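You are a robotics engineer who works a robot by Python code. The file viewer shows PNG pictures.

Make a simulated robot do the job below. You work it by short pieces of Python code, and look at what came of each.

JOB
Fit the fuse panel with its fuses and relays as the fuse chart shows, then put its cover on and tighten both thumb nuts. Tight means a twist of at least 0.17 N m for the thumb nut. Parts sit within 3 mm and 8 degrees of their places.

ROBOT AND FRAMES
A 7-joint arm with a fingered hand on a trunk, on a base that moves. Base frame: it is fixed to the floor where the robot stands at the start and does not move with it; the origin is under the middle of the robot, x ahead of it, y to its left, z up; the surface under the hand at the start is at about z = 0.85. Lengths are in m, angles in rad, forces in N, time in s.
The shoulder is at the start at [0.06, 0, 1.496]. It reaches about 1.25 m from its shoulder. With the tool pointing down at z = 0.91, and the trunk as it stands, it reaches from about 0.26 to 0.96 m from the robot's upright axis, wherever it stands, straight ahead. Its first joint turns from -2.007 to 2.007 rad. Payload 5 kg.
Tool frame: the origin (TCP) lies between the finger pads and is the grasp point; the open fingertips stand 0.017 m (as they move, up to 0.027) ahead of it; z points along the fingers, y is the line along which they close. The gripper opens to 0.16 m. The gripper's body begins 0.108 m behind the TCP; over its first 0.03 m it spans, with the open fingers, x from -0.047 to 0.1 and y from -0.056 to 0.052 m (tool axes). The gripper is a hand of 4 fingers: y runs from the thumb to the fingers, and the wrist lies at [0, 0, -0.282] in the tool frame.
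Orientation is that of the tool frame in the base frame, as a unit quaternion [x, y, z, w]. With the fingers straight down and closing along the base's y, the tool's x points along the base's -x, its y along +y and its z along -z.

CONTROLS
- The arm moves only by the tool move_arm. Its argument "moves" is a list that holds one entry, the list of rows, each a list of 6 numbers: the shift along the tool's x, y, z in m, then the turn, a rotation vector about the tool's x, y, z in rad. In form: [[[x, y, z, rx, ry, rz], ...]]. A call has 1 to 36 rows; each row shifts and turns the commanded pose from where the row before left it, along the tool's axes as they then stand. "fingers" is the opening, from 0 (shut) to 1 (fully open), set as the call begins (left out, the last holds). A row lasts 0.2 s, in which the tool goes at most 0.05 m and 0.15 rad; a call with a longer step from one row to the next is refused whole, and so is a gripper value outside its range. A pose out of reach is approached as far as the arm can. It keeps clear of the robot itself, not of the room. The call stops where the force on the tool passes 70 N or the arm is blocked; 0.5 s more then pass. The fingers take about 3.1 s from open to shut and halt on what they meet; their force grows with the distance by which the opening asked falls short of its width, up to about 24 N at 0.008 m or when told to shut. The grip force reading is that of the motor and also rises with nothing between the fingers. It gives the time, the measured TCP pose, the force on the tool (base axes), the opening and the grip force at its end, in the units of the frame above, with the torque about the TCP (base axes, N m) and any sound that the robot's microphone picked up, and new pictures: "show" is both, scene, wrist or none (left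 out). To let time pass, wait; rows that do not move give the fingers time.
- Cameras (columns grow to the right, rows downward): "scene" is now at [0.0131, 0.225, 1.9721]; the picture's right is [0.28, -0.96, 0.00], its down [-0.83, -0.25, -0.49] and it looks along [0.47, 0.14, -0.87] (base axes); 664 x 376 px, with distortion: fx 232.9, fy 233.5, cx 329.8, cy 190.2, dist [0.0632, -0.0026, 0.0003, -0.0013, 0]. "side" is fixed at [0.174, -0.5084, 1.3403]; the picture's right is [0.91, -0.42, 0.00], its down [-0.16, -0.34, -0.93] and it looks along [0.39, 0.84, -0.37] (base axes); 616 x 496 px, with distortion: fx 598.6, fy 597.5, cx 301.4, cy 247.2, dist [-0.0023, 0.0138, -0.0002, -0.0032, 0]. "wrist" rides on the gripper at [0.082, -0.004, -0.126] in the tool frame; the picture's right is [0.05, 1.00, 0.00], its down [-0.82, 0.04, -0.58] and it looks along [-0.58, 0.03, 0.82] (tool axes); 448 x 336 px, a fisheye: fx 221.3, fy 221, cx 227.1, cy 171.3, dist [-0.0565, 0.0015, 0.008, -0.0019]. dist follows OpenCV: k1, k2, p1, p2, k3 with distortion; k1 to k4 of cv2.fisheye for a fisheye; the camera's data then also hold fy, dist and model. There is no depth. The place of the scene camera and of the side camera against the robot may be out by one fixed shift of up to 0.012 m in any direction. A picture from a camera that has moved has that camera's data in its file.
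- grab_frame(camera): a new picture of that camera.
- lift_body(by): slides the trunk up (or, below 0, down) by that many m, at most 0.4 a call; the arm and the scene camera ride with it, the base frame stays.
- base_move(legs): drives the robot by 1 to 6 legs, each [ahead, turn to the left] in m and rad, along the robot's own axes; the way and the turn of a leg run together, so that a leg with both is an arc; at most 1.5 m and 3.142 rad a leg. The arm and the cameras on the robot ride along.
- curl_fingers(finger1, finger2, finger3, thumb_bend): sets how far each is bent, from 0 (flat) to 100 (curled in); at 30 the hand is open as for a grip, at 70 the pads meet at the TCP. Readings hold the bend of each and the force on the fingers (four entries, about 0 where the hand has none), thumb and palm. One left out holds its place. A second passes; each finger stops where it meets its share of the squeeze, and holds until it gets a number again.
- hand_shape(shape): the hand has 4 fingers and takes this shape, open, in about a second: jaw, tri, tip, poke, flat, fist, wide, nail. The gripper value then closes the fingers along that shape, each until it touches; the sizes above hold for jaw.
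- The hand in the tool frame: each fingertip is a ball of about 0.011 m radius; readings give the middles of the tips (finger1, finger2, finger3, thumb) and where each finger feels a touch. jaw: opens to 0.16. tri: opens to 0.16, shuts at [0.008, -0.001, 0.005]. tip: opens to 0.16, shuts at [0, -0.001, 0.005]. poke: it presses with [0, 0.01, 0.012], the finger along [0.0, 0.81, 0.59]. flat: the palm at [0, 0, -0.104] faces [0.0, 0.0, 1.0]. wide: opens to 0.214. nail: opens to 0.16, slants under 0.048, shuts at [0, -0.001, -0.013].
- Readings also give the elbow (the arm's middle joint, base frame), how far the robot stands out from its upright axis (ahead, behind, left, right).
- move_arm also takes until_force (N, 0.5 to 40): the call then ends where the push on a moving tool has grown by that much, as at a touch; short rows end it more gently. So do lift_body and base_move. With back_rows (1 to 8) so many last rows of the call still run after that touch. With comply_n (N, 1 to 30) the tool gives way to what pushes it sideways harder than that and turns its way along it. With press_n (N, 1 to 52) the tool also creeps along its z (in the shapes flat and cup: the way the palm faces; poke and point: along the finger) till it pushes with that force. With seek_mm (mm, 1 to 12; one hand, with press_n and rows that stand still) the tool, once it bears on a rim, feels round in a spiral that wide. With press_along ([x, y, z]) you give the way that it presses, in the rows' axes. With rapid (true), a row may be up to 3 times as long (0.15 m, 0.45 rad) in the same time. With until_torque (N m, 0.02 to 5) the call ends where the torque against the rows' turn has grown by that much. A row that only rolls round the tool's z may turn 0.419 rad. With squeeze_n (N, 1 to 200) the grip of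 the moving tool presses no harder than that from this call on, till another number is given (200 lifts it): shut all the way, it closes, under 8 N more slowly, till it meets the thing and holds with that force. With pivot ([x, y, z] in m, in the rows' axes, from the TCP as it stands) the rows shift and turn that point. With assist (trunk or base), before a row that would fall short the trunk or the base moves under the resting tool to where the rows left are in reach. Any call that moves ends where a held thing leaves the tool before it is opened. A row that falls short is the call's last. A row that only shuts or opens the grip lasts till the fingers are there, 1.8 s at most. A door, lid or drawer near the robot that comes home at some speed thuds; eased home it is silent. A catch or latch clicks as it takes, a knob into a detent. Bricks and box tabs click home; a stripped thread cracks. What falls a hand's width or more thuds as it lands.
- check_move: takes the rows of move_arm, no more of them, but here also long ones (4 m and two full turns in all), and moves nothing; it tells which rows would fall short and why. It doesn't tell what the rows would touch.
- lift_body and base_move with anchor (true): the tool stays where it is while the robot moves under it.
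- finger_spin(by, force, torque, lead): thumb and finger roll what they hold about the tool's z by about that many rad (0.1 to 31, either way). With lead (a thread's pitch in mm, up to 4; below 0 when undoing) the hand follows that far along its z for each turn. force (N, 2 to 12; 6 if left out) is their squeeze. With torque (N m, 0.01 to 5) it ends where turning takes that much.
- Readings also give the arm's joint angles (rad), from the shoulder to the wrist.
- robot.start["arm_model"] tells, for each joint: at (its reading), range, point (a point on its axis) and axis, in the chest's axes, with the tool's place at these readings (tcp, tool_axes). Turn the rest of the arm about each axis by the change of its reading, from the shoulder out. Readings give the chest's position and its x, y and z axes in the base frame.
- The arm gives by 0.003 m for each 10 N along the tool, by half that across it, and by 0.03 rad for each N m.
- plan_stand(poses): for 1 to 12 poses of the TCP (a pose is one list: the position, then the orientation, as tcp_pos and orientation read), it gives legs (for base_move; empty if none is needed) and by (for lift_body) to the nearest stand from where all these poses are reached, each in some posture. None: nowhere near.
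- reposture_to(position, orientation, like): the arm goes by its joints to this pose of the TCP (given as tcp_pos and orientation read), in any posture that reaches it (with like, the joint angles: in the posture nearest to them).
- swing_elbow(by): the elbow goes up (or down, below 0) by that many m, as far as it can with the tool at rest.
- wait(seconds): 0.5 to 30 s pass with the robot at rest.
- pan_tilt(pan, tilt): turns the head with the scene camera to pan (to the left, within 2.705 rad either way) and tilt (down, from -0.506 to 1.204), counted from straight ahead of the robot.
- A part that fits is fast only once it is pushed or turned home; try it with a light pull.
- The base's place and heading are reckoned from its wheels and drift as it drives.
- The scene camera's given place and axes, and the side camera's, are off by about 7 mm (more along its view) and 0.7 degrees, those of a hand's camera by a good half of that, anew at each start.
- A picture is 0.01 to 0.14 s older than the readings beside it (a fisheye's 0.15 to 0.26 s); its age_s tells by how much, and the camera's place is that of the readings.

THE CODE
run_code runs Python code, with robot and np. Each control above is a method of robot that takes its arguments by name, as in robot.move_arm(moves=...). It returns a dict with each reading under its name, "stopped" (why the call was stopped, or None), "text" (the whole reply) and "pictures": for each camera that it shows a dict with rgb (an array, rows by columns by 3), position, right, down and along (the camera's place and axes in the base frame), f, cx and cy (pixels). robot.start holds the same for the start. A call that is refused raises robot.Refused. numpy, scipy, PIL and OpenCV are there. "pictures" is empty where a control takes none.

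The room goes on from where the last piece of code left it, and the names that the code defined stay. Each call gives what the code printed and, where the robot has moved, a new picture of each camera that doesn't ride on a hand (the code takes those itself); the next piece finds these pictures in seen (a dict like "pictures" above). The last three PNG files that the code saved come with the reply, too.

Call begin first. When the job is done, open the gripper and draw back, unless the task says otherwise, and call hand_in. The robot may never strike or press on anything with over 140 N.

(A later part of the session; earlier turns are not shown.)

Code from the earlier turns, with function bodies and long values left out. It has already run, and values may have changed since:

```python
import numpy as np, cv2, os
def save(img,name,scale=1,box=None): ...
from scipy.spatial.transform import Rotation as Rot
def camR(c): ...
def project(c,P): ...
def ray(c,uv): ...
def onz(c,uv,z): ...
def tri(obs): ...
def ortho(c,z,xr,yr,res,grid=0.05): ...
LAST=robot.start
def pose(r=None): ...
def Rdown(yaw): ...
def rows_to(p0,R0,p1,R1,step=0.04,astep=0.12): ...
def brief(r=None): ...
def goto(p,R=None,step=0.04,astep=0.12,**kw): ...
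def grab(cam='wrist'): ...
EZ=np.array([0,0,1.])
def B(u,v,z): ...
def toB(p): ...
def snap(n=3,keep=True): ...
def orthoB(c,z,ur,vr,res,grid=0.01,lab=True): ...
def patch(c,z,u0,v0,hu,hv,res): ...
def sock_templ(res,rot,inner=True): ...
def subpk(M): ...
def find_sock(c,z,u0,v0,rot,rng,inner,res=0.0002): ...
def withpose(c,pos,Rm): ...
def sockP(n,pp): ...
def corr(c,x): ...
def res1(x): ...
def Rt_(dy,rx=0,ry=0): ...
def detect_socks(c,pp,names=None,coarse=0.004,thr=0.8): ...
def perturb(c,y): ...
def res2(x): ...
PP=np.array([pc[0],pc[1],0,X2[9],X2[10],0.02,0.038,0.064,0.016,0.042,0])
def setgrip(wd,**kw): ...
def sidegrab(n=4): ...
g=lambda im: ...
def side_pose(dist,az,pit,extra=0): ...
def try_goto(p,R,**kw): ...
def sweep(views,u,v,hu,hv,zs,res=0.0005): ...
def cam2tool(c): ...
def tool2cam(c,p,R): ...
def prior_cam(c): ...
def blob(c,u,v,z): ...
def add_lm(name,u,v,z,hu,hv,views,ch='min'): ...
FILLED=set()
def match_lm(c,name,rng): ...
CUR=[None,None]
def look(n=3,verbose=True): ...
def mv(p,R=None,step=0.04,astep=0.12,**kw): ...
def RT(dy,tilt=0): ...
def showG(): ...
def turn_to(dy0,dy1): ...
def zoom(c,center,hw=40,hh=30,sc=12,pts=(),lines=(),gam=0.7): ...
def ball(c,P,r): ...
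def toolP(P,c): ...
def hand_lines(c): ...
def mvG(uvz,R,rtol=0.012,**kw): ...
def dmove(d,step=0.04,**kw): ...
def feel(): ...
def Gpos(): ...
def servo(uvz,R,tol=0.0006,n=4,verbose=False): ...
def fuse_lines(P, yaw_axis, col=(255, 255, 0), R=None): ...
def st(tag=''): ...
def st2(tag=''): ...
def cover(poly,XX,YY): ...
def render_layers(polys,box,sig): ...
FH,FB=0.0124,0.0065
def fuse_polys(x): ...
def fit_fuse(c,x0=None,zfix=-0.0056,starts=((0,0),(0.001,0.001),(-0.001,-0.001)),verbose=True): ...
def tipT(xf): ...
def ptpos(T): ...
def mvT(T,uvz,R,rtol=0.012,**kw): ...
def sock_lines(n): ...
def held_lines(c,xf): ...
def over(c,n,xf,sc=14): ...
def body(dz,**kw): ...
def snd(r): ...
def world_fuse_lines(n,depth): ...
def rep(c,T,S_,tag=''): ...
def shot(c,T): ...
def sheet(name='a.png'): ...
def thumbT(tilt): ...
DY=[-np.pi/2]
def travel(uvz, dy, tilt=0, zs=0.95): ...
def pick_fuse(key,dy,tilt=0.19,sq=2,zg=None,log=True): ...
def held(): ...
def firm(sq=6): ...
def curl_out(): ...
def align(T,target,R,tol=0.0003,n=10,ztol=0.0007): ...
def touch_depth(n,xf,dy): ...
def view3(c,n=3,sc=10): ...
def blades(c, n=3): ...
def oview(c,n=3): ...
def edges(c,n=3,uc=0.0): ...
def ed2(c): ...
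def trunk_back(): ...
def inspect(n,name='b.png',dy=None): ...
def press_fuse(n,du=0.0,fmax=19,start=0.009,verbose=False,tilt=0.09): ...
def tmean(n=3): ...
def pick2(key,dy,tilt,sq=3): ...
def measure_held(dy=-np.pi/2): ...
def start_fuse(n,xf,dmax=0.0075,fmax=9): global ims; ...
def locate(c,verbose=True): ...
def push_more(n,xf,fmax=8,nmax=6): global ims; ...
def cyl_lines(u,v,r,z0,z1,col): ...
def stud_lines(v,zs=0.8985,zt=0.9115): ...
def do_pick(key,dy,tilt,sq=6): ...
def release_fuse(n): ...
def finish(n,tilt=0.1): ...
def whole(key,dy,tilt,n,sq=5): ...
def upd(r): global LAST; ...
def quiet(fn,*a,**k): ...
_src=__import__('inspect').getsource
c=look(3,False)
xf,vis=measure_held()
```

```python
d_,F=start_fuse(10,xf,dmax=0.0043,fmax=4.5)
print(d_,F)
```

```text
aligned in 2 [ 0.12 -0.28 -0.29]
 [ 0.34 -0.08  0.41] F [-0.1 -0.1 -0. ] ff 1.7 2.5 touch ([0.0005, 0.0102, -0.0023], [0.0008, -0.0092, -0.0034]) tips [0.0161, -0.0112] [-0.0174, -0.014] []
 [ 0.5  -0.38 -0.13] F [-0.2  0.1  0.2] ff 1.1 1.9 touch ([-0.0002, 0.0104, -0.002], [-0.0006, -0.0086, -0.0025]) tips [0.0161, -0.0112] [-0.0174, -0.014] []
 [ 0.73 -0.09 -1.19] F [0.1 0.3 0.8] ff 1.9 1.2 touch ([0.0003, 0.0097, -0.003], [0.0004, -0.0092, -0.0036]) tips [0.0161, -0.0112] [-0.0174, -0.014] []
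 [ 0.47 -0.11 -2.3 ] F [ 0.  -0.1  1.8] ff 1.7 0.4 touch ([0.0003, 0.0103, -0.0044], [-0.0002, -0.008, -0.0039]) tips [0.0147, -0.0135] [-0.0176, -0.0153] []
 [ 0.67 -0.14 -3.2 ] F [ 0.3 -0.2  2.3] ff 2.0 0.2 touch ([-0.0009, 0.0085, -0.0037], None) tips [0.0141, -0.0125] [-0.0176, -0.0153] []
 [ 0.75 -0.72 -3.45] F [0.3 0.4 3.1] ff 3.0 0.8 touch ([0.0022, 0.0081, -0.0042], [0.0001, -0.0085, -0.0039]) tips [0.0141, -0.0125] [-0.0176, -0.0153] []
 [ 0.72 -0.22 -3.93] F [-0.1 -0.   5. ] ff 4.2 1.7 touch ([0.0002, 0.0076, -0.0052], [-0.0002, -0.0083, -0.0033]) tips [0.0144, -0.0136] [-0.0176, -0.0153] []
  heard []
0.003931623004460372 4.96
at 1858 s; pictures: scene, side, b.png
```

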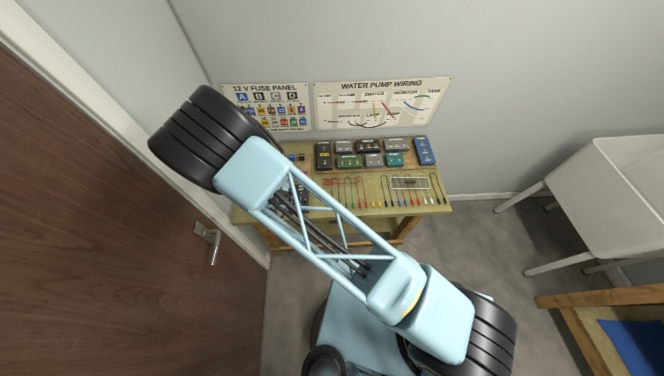

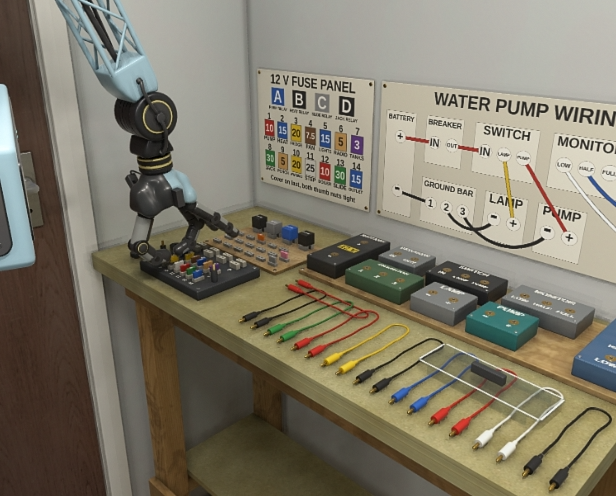

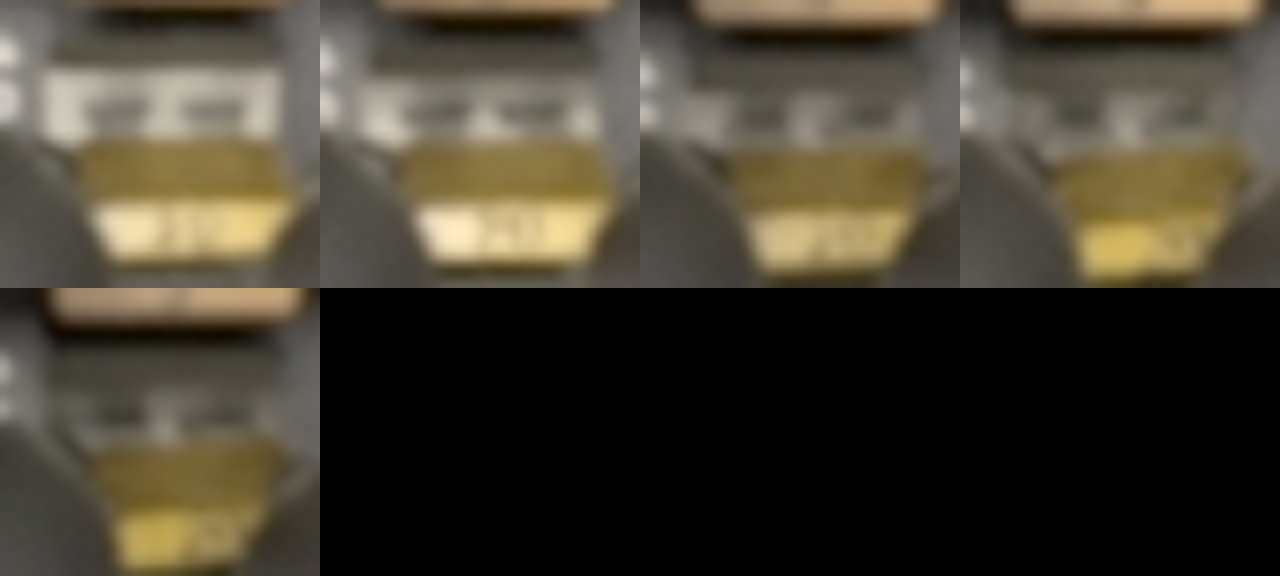

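```python
for f in [oview,edges,shot,fit_fuse,render_layers,tipT,zoom,sock_lines]:
    try: print(_src(f))
    except Exception as e: print(f,e)
c=look(6,True); st2()
im=oview(c,10); print(edges(c,10))
save(im,'c.png',1.5)
save(c['rgb'],'a.png',12,(190,125,255,180))
```

```text
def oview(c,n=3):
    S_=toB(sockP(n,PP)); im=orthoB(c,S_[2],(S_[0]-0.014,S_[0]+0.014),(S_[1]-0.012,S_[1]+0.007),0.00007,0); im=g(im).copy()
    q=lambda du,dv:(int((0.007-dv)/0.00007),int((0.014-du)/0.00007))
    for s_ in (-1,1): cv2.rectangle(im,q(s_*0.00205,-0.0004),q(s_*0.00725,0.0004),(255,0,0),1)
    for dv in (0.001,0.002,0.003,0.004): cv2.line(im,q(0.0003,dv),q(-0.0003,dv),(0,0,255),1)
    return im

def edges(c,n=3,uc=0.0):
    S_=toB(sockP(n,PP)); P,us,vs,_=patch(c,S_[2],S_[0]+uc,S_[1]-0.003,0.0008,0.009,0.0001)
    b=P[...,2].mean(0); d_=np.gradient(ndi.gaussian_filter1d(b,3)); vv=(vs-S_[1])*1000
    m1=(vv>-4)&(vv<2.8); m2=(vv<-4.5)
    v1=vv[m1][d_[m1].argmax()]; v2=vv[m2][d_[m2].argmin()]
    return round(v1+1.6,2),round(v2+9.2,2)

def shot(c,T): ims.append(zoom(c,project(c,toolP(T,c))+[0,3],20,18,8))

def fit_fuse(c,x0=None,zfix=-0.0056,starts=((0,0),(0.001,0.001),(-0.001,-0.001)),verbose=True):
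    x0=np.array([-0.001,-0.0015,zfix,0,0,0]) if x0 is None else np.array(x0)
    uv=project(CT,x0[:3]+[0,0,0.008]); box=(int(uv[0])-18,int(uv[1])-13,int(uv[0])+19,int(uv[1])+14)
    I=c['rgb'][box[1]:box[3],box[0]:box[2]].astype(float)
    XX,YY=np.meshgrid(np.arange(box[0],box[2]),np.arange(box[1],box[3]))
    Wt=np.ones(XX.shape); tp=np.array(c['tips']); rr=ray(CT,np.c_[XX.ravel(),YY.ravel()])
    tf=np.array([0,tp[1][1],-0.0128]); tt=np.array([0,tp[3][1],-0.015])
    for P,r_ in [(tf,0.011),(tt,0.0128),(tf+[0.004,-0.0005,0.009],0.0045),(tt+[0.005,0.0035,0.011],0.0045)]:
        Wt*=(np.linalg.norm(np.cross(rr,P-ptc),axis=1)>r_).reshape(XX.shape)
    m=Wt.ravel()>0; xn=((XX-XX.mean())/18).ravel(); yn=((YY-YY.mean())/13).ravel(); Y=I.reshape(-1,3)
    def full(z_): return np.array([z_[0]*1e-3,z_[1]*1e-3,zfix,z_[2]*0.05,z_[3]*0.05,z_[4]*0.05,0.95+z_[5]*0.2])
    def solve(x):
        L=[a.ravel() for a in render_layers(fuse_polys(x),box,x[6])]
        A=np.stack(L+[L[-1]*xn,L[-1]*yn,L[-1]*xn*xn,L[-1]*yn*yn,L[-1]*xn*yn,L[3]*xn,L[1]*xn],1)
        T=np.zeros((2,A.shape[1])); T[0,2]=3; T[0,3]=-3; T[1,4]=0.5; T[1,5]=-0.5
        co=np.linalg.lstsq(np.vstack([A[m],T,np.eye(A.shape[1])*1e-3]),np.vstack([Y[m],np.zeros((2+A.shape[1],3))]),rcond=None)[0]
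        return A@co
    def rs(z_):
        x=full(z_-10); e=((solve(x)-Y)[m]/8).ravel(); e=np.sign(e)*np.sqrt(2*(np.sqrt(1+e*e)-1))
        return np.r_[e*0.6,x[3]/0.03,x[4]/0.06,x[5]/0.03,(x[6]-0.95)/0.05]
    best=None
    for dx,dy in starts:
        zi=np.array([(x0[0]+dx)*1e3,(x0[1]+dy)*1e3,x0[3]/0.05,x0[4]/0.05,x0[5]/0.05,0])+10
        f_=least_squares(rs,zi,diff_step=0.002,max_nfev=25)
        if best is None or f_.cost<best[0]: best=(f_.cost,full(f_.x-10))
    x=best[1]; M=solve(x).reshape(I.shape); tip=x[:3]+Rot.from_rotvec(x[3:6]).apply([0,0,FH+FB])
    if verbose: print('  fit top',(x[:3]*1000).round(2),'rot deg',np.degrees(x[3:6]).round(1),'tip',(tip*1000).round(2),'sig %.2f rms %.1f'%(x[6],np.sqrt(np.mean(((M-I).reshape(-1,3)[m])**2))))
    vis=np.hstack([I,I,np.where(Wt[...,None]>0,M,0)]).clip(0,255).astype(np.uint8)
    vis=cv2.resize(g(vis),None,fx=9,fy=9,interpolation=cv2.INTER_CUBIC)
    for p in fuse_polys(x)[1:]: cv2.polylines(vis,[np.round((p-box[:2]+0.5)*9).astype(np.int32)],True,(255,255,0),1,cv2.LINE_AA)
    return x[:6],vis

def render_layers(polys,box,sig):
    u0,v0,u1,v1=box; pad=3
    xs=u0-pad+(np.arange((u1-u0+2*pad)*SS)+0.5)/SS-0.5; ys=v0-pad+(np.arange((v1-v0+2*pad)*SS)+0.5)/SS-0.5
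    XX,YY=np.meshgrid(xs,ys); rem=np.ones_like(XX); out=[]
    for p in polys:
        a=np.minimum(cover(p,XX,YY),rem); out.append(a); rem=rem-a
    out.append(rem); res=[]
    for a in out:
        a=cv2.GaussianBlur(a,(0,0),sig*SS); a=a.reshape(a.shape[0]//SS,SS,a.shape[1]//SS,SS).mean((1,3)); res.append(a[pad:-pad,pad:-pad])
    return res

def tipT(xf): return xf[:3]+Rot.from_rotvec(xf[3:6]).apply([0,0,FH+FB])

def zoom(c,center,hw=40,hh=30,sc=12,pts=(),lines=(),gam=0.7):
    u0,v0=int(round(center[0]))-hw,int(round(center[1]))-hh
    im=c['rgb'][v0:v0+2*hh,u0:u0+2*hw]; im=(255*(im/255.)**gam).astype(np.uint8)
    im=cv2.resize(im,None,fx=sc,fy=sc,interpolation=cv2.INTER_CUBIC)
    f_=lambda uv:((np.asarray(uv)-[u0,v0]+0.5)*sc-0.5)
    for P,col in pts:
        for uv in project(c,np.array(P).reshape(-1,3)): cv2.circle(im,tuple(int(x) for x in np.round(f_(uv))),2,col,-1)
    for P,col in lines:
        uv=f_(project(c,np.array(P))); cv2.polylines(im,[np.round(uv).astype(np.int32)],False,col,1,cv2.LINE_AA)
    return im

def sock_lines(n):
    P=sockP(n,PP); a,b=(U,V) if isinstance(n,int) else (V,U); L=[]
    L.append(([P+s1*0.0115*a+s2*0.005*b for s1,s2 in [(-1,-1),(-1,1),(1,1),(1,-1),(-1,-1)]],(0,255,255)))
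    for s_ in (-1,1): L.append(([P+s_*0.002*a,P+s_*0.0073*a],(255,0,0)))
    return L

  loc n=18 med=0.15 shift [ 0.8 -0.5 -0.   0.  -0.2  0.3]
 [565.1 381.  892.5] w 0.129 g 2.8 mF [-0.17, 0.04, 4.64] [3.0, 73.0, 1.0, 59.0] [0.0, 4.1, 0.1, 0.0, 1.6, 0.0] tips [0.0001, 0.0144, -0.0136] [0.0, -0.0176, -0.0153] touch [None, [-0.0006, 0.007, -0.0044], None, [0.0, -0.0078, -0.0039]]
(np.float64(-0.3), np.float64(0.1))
at 1859 s; pictures: scene, side, c.png, a.png
```

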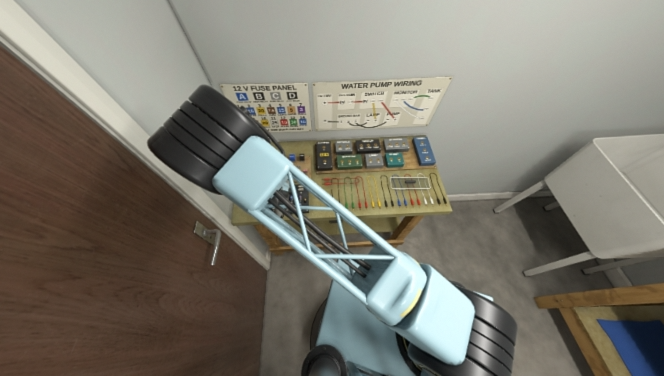

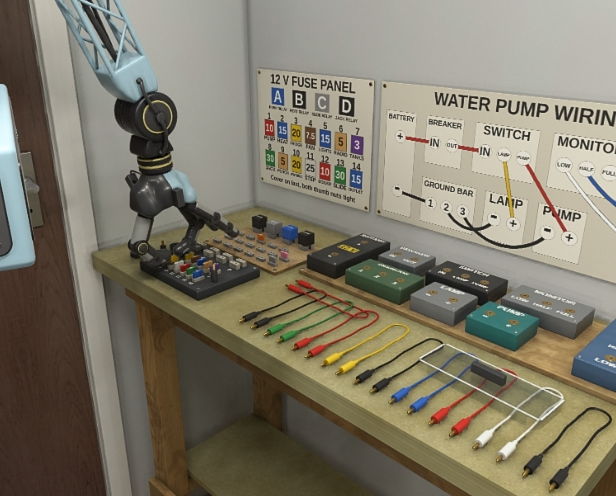

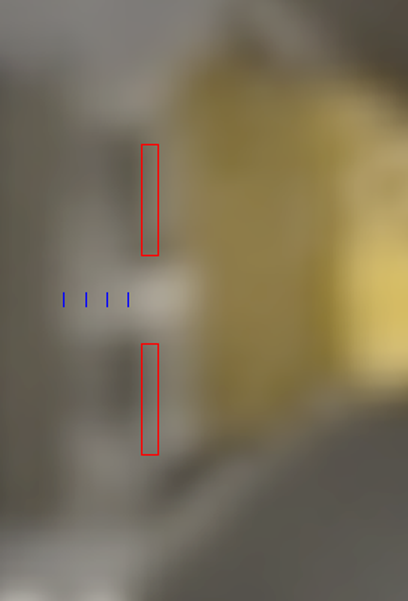

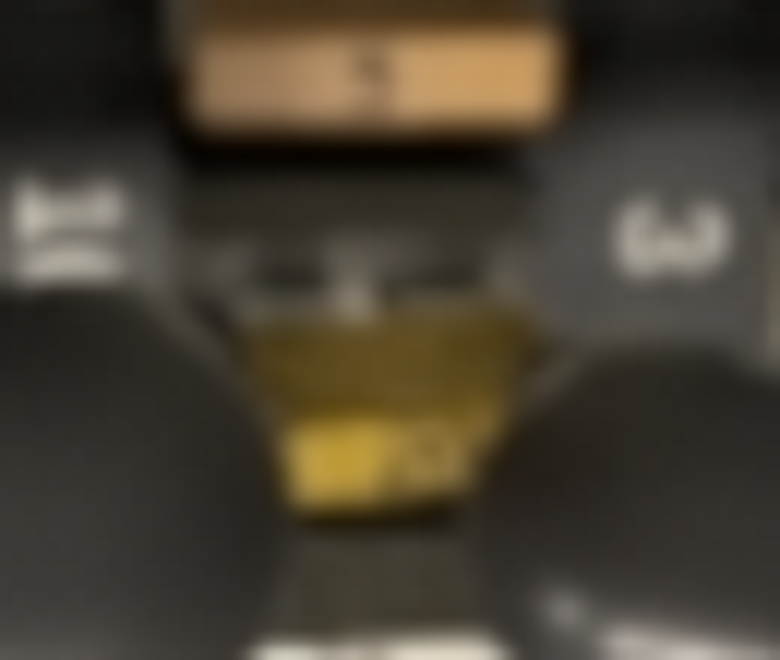

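```python
S_=toB(sockP(10,PP)); T=tipT(xf); ims=[]
for k in range(5):
    r=body(-0.0008); c=look(2,False); rep(c,T,S_); e=edges(c,10); print('   edges',e,snd(r)); shot(c,T)
    if LAST['mean force'][2]>7.5 or e[1]>1.8 or e[1]<-1: break
sheet('b.png'); save(oview(c,10),'c.png',1.5)
```

```text
[ 0.73 -0.45 -4.46] F [0.3 0.  4. ] ff 3.4 0.5 touch ([-0.0005, 0.0094, -0.0053], [-0.0002, -0.0081, -0.003]) tips [0.0144, -0.0136] [-0.0176, -0.0153] []
   edges (np.float64(-0.6), np.float64(-0.4)) []
 [ 0.46 -0.35 -5.57] F [ 1.4 -0.2  3.9] ff 4.1 0.1 touch ([0.0004, 0.009, -0.0048], None) tips [0.0144, -0.0136] [-0.0176, -0.0153] []
   edges (np.float64(-0.1), np.float64(-0.1)) []
 [ 0.86 -0.12 -5.98] F [ 0.2 -0.4  4.9] ff 4.5 1.0 touch ([-0.0014, 0.0074, -0.0061], [0.0001, -0.0075, -0.0042]) tips [0.0144, -0.0136] [-0.0176, -0.0153] []
   edges (np.float64(-0.3), np.float64(0.0)) []
 [ 0.61 -0.77 -6.23] F [2.2 0.3 5.5] ff 5.4 0.4 touch ([0.0012, 0.0078, -0.0059], [0.0002, -0.0074, -0.0059]) tips [0.0144, -0.0136] [-0.0176, -0.0153] []
   edges (np.float64(-0.1), np.float64(-0.7)) []
 [ 0.91 -0.17 -7.06] F [ 1.1 -0.3  6. ] ff 5.8 0.8 touch ([-0.0012, 0.0079, -0.0056], [0.0, -0.0085, -0.0039]) tips [0.0144, -0.0136] [-0.0176, -0.0153] []
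   edges (np.float64(0.1), np.float64(-0.1)) []
at 1866 s; pictures: scene, side, b.png, c.png
```

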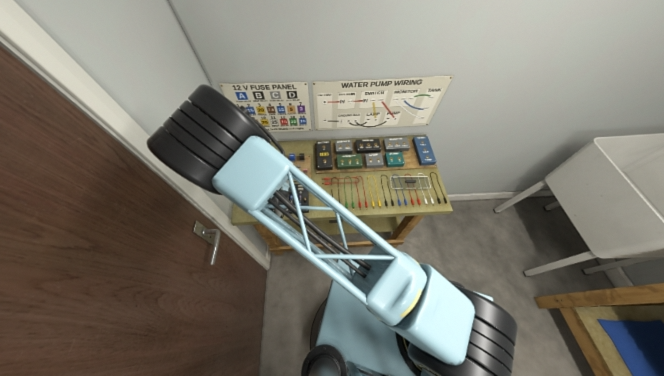

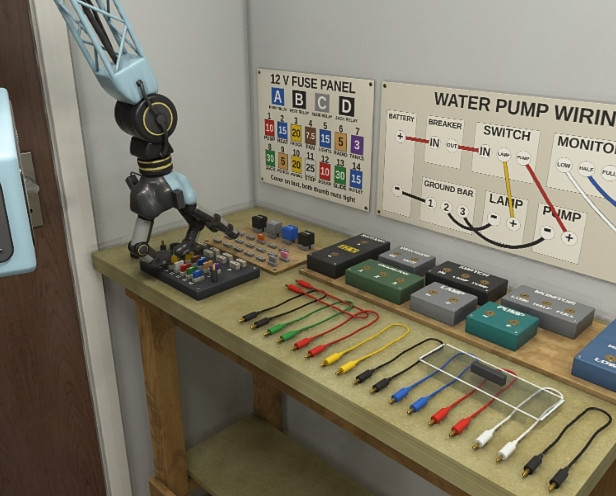

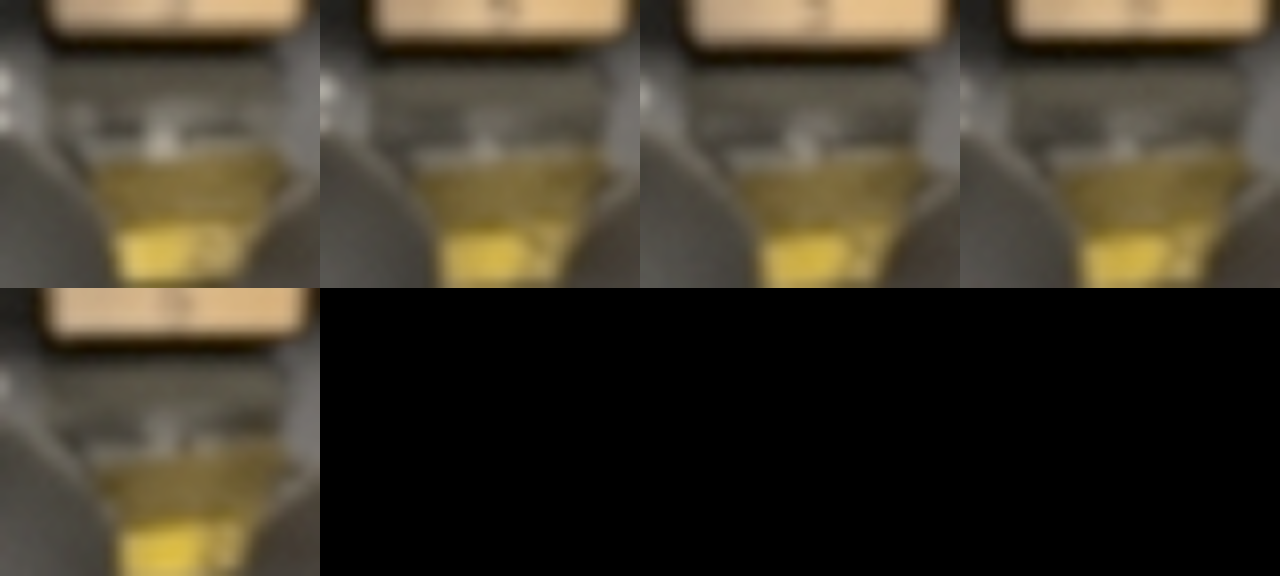

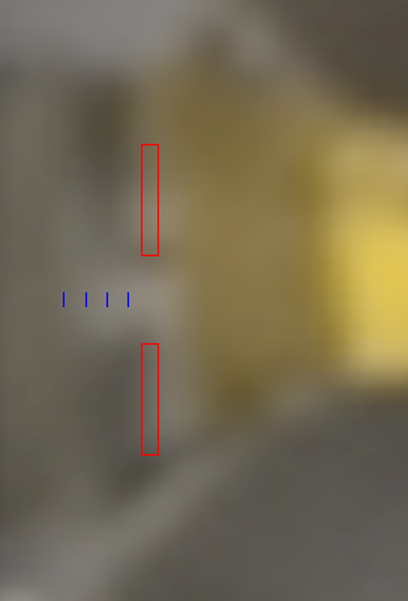

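```python
def roll_about(Pb,ang,dz=0.0):
    # roll about tool x (ang>0 lowers the thumb), pivot given in bench frame
    P=B(*Pb); R1=CUR[1]*Rot.from_rotvec([-ang,0,0]); dR=R1*CUR[1].inv()
    p1=P+dR.apply(CUR[0]-P)+dz*EZ
    return mv(p1,R1,step=0.002,astep=0.015)
ims=[]
for k in range(3):
    r=roll_about(S_+[0.0046,0,-0.002],0.04,-0.0002); c=look(2,False); rep(c,T,S_); e=edges(c,10); print('   edges',e,snd(r),(Gpos()*1000).round(1)); shot(c,T)
    if LAST['mean force'][2]>9 or e[1]<-1.5: break
sheet('b.png'); save(oview(c,10),'c.png',1.5); save(c['rgb'],'a.png',12,(190,125,255,180))
```

```text
[ 1.35 -0.36 -7.56] F [1.3 0.1 5.7] ff 5.9 0.7 touch ([-0.0002, 0.0069, -0.008], [0.0001, -0.0075, -0.0024]) tips [0.0144, -0.0136] [-0.0176, -0.0153] []
   edges (np.float64(0.3), np.float64(-0.1)) [] [565.  380.8 888.9]
 [ 1.61 -0.1  -7.71] F [1.5 0.1 6.1] ff 5.8 0.2 touch ([-0.0006, 0.0072, -0.0077], None) tips [0.0138, -0.0154] [-0.0176, -0.0153] []
   edges (np.float64(0.5), np.float64(0.3)) [] [564.7 381.1 888.7]
 [ 1.86  0.08 -8.33] F [ 1.5 -0.6  5.4] ff 4.7 0.6 touch ([-0.0004, 0.0074, -0.0071], [-0.0007, -0.007, -0.0045]) tips [0.0149, -0.0147] [-0.0176, -0.0153] []
   edges (np.float64(0.4), np.float64(0.3)) [] [564.2 381.3 888.1]
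at 1870 s; pictures: scene, side, b.png, c.png, a.png
```

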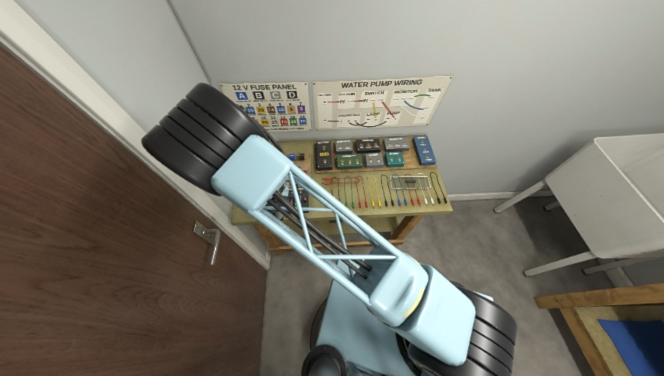

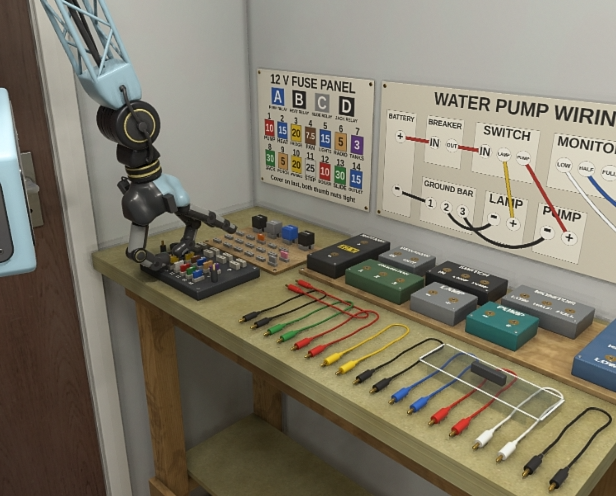

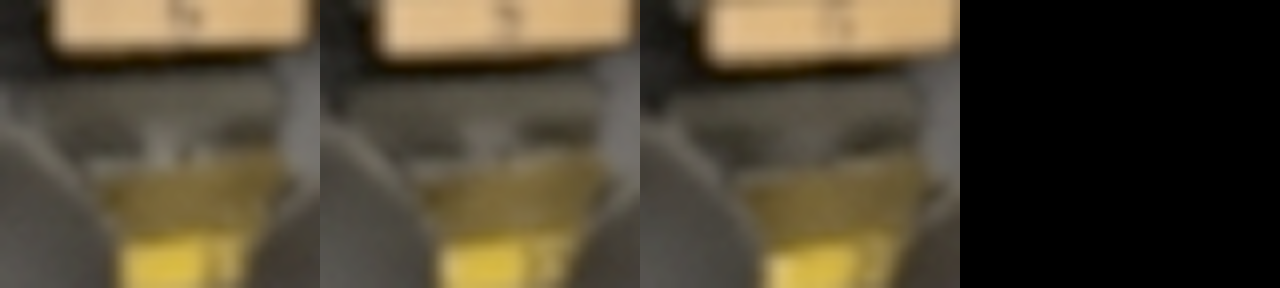

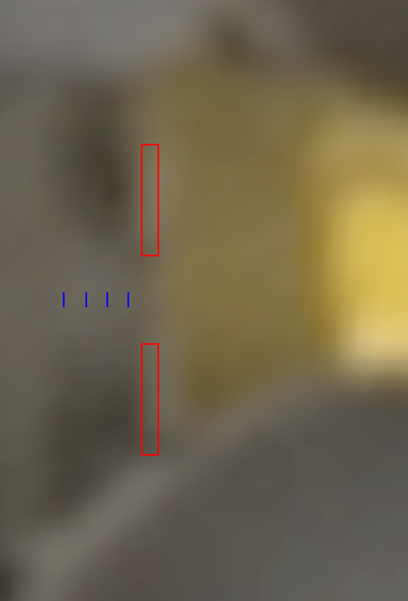

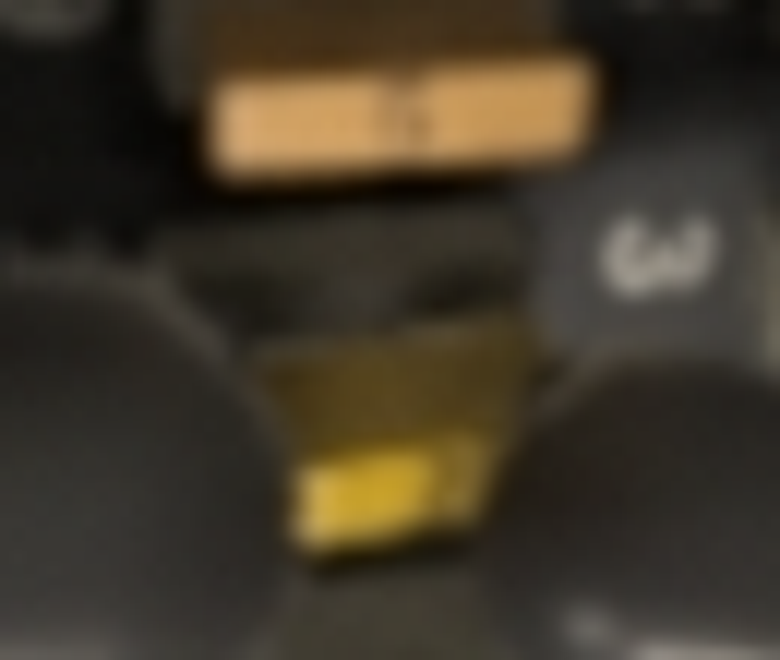

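```python
ims=[]
for k in range(4):
    if LAST['mean force'][2]<2.3: break
    body(0.0008); c=look(1,False); rep(c,T,S_)
shot(c,T)
setgrip(0.025); c=look(2,False); st2('open'); shot(c,T); print(edges(c,10))
body(0.014); c=look(3,False); FILLED.add(10); trunk_back(); look(1,False)
print(edges(c,10))
mvG((S_[0],S_[1],0.912),RT(DY[0]),step=0.01,astep=0.06); c=look(5,False); print(edges(c,10))
sheet('b.png'); save(oview(c,10),'c.png',1.5); save(zoom(c,project(c,B(*S_)),40,30,10),'a.png',1)
```

```text
STOPPED the held thing left the tool; the commanded pose is now the measured one
 [ 1.66  0.33 -8.2 ] F [ 0.4 -0.2  2.2] ff 2.3 0.1 touch ([-0.0021, 0.0084, -0.0068], None) tips [0.0149, -0.0147] [-0.0176, -0.0153] []
open [564.1 381.7 887.5] w 0.0251 g 0.0 mF [0.01, 0.35, 0.03] [1.0, 69.0, 2.0, 54.0] [0.0, 0.0, 0.1, 0.0, 0.0, 0.0] tips [0.0001, 0.0236, -0.0106] [0.0001, -0.0246, -0.0136] touch None
(np.float64(0.5), np.float64(0.4))
(np.float64(0.3), np.float64(1.2))
(np.float64(0.3), np.float64(3.3))
at 1878 s; pictures: scene, side, b.png, c.png, a.png
```

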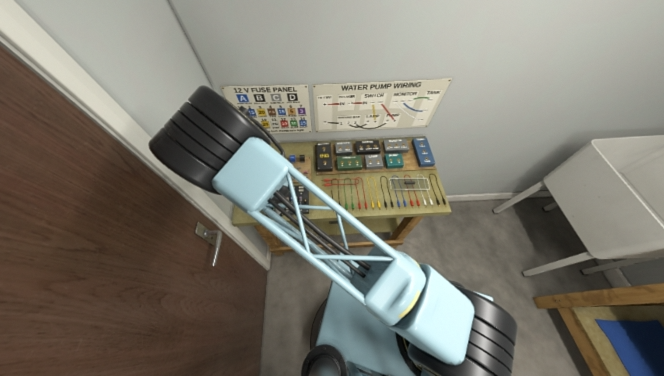

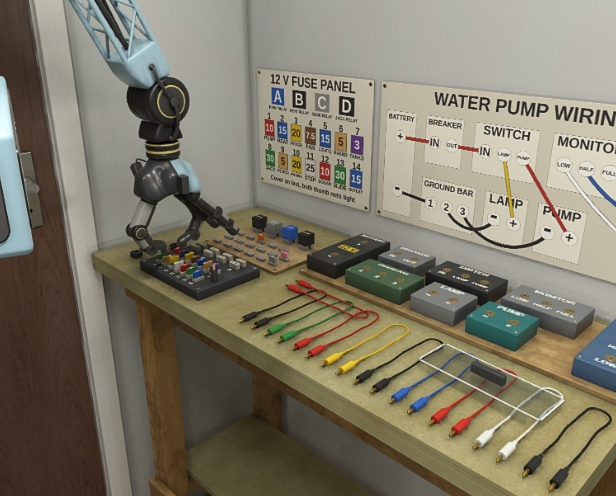

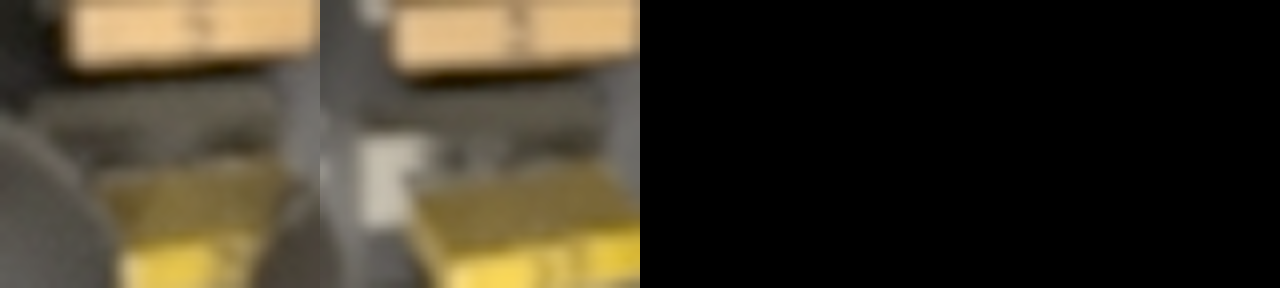

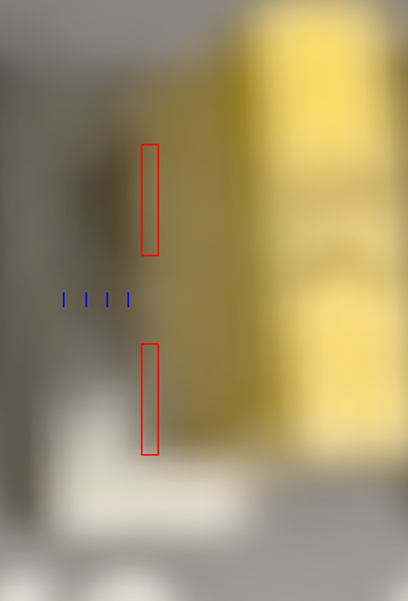

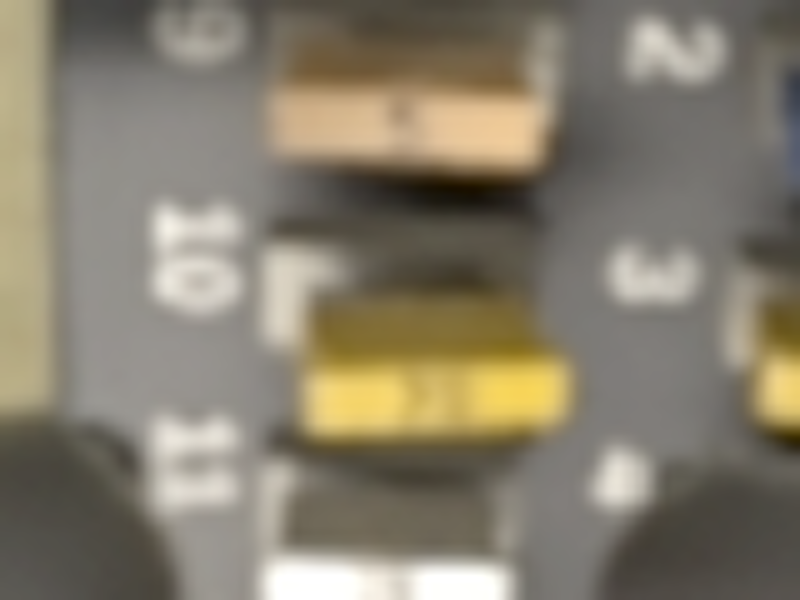

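```python
Stop=S_+[0,0,FH]; setgrip(0.016); Rp=RT(DY[0],0.13); TP=np.array([0,-0.0200,-0.0032]); ims=[]
def shot2(c): ims.append(zoom(c,project(c,B(*S_))+[0,6],20,18,8))
if ptpos(TP)[2]<Stop[2]+0.025: dmove((0,0,Stop[2]+0.026-ptpos(TP)[2]),step=0.01)
mvT(TP,Stop+[0.001,0,0.025],Rp,step=0.02); look(1,False)
mvT(TP,Stop+[0.001,0,0.014],Rp,step=0.01); look(1,False)
c=align(TP,Stop+[0.001,0,0.0095],Rp,tol=0.0005,n=5); shot2(c)
for k in range(8):
    body(-0.0008); c=look(1,False); rep(c,TP,Stop)
    if LAST['mean force'][2]>2.3: break
shot2(c)
for k in range(6):
    dz=-0.0003 if LAST['mean force'][2]<3.5 else 0
    dmove((-0.0006,0,dz),step=0.001); c=look(2,False); rep(c,TP,Stop); shot2(c)
sheet('b.png'); save(oview(c,10),'c.png',1.5)
```

```text
aligned in 4 [-0.24  0.16  0.37]
 [ 1.02 -0.27  9.  ] F [-0.2  0.2 -0.1] ff 0.0 0.2 touch None tips [0.0178, -0.013] [-0.0201, -0.014] []
 [ 1.18 -0.04  8.68] F [-0.1 -0.1  0.1] ff 0.0 0.1 touch None tips [0.0178, -0.013] [-0.0201, -0.014] []
 [ 1.15 -0.2   7.13] F [0.1 0.1 0. ] ff 0.0 0.1 touch None tips [0.0178, -0.013] [-0.0201, -0.014] []
 [1.21 0.09 6.88] F [0.2 0.3 0.1] ff 0.0 0.0 touch None tips [0.0178, -0.013] [-0.0201, -0.014] []
 [1.39 0.44 5.54] F [-0.   0.2  0.4] ff 0.0 0.1 touch None tips [0.0178, -0.013] [-0.0201, -0.014] []
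 [0.67 0.06 5.05] F [ 0.1 -0.2  0.6] ff 0.1 0.6 touch (None, [0.0002, -0.0255, -0.0022]) tips [0.0178, -0.013] [-0.0213, -0.0143] []
 [ 0.69 -0.27  4.46] F [-0.4  0.1  1.9] ff 0.0 2.0 touch (None, [-0.0001, -0.0247, -0.002]) tips [0.0178, -0.013] [-0.0199, -0.0135] []
 [0.86 0.02 4.58] F [-0.3  0.1  3.4] ff 0.0 3.6 touch (None, [0.0001, -0.026, -0.0027]) tips [0.0178, -0.013] [-0.0208, -0.0143] []
 [ 1.2  -0.03  4.64] F [ 0.5 -0.1  3.4] ff 0.0 3.8 touch (None, [-0.0006, -0.0268, -0.0029]) tips [0.0178, -0.013] [-0.0208, -0.0143] []
 [0.46 0.42 4.22] F [ 0.  -0.   4.7] ff 0.0 4.8 touch (None, [-0.0005, -0.0267, -0.003]) tips [0.0178, -0.013] [-0.0201, -0.0144] []
 [-0.01 -0.29  4.33] F [1.1 0.2 4.3] ff 0.1 4.1 touch (None, [0.0, -0.0245, -0.0018]) tips [0.0178, -0.013] [-0.0201, -0.0144] []
 [-0.27  0.06  4.19] F [ 1.4 -0.3  5.3] ff 0.0 5.4 touch (None, [0.0, -0.0246, -0.0016]) tips [0.0178, -0.013] [-0.0201, -0.0144] []
 [-1.19 -0.64  4.67] F [0.7 0.1 4.8] ff 0.1 4.5 touch (None, [0.0, -0.0254, -0.0025]) tips [0.0178, -0.013] [-0.0202, -0.014] []
 [-2.09 -0.31  4.52] F [ 0.8 -0.   3.4] ff 0.0 3.4 touch (None, [-0.0001, -0.0225, -0.0009]) tips [0.0178, -0.013] [-0.0202, -0.014] []
at 1907 s; pictures: scene, side, b.png, c.png
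```

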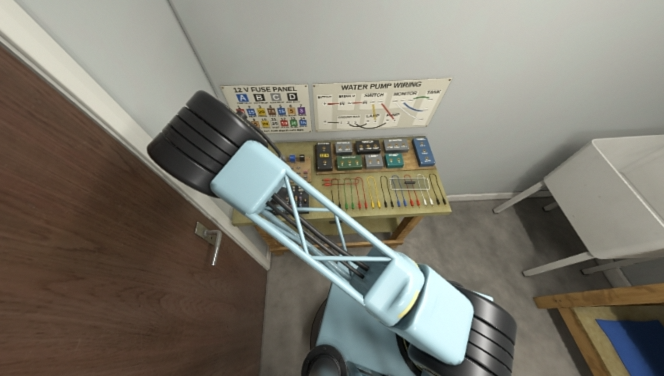

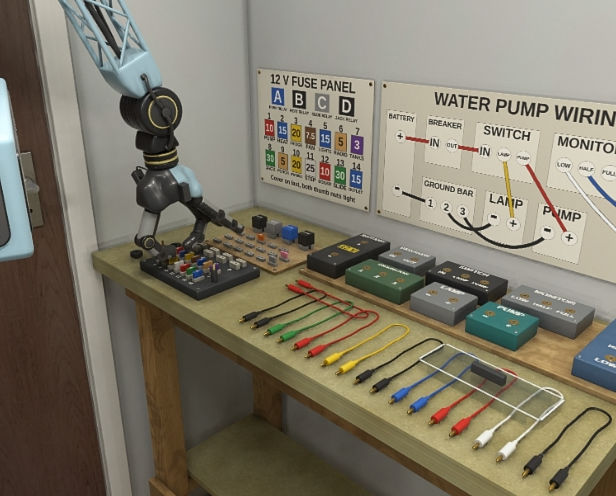

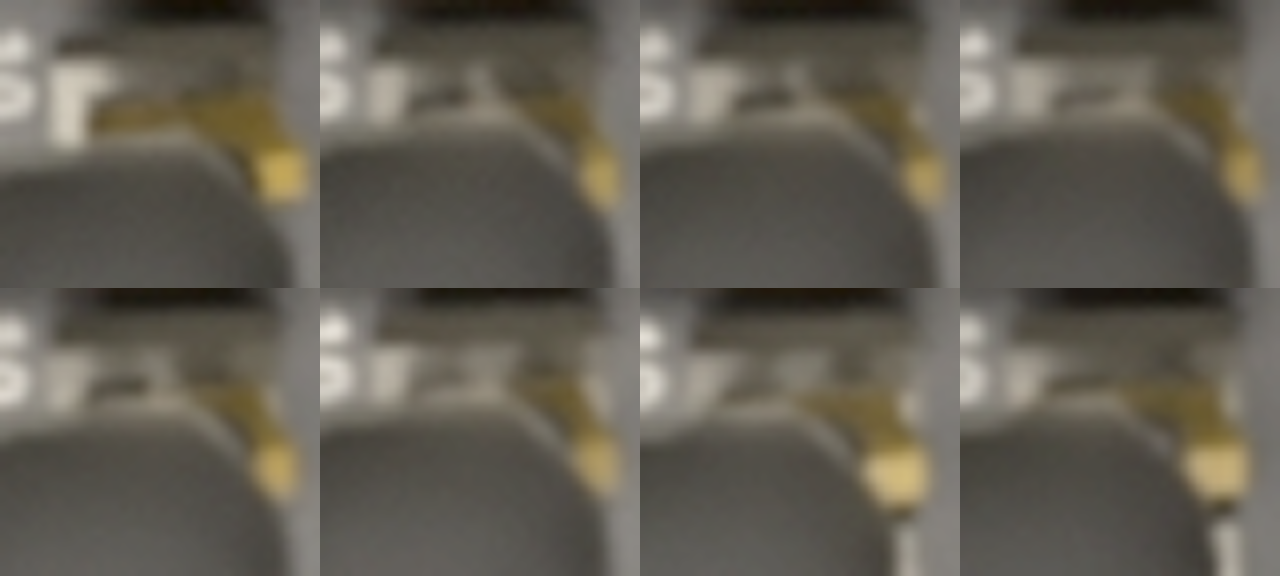

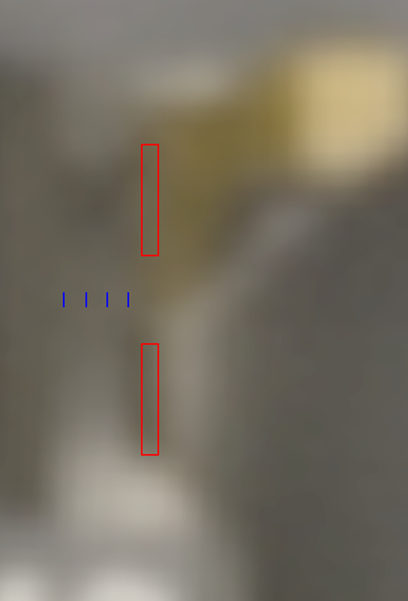

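```python
for k in range(2):
    dmove((-0.0005,0,-0.0003),step=0.001); c=look(2,False); rep(c,TP,Stop)
body(0.012); look(1,False); trunk_back(); look(1,False)
setgrip(0.025)
mvG((S_[0],S_[1],0.912),RT(DY[0]),step=0.01,astep=0.06); c=look(5,False); print(edges(c,10))
save(oview(c,10),'c.png',1.5); save(zoom(c,project(c,B(*S_)),40,30,10),'a.png',1)
```

```text
[-2.91 -0.02  4.4 ] F [ 0.9 -0.   3.3] ff 0.0 3.5 touch (None, [-0.0003, -0.0239, -0.0016]) tips [0.0178, -0.013] [-0.0202, -0.014] []
 [-2.97 -0.02  4.44] F [ 0.4 -0.5  3.4] ff 0.0 3.5 touch (None, [-0.0006, -0.0242, -0.0023]) tips [0.0178, -0.013] [-0.0202, -0.014] []
(np.float64(0.5), np.float64(3.3))
at 1915 s; pictures: scene, side, c.png, a.png
```

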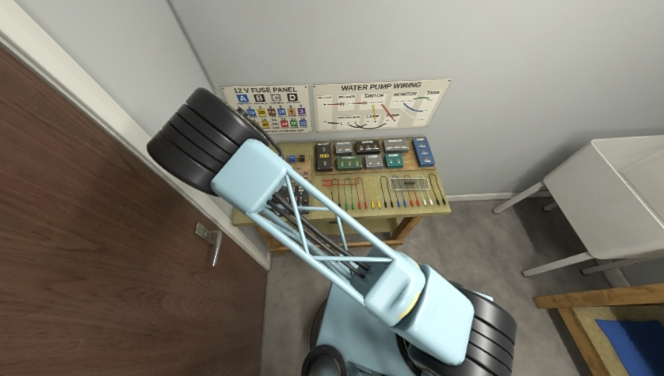

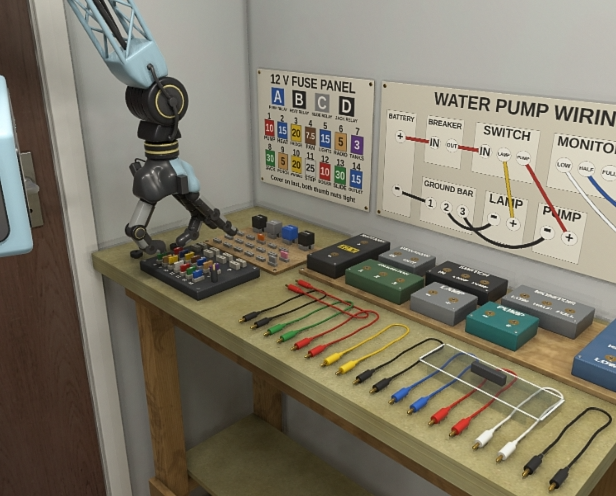

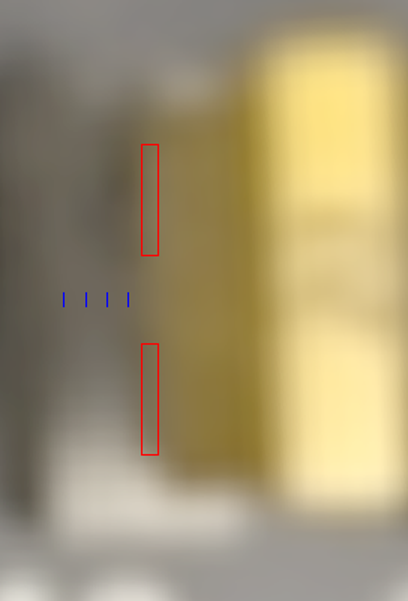

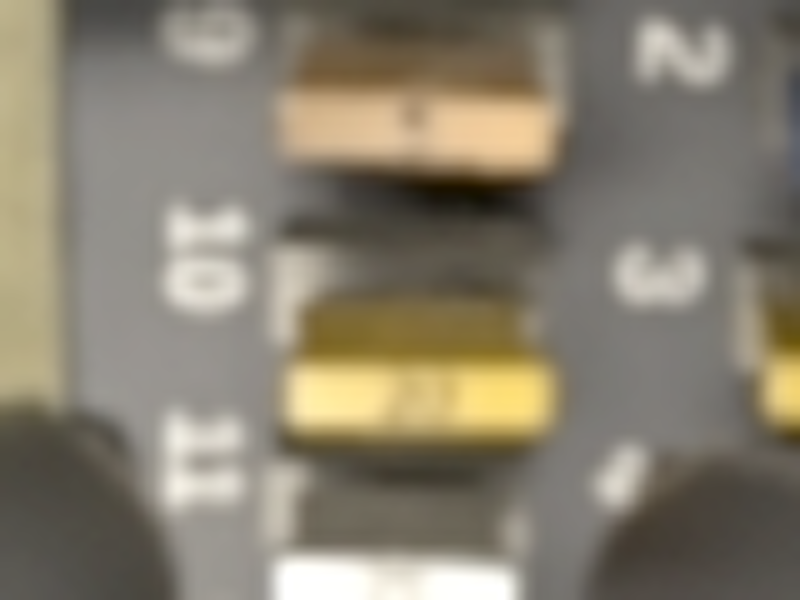

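```python
h=press_fuse(10,du=-0.0005,tilt=0.11); i2=inspect(10,None); save(i2,'c.png')
```

```text
aligned in 1 [-0.58  0.05 -0.69]
  press 7.0:0.1 5.9:-0.2 4.7:0.5 4.3:1.5 4.8:4.6 4.6:6.5 4.1:8.4 3.0:9.8 1.2:8.7* 0.1:8.3 -1.9:6.3 -2.1:8.6 -2.5:10.0 -2.9:12.7 -3.2:14.5 -3.0:17.8 -3.0:19.8
  heard ['heard: snap'] ff [0.1, 0.1, 0.0, 0.1, 19.9, 0.0] touch [None, None, None, [-0.0003, -0.0207, -0.0042]]
at 1953 s; pictures: scene, side, c.png
```

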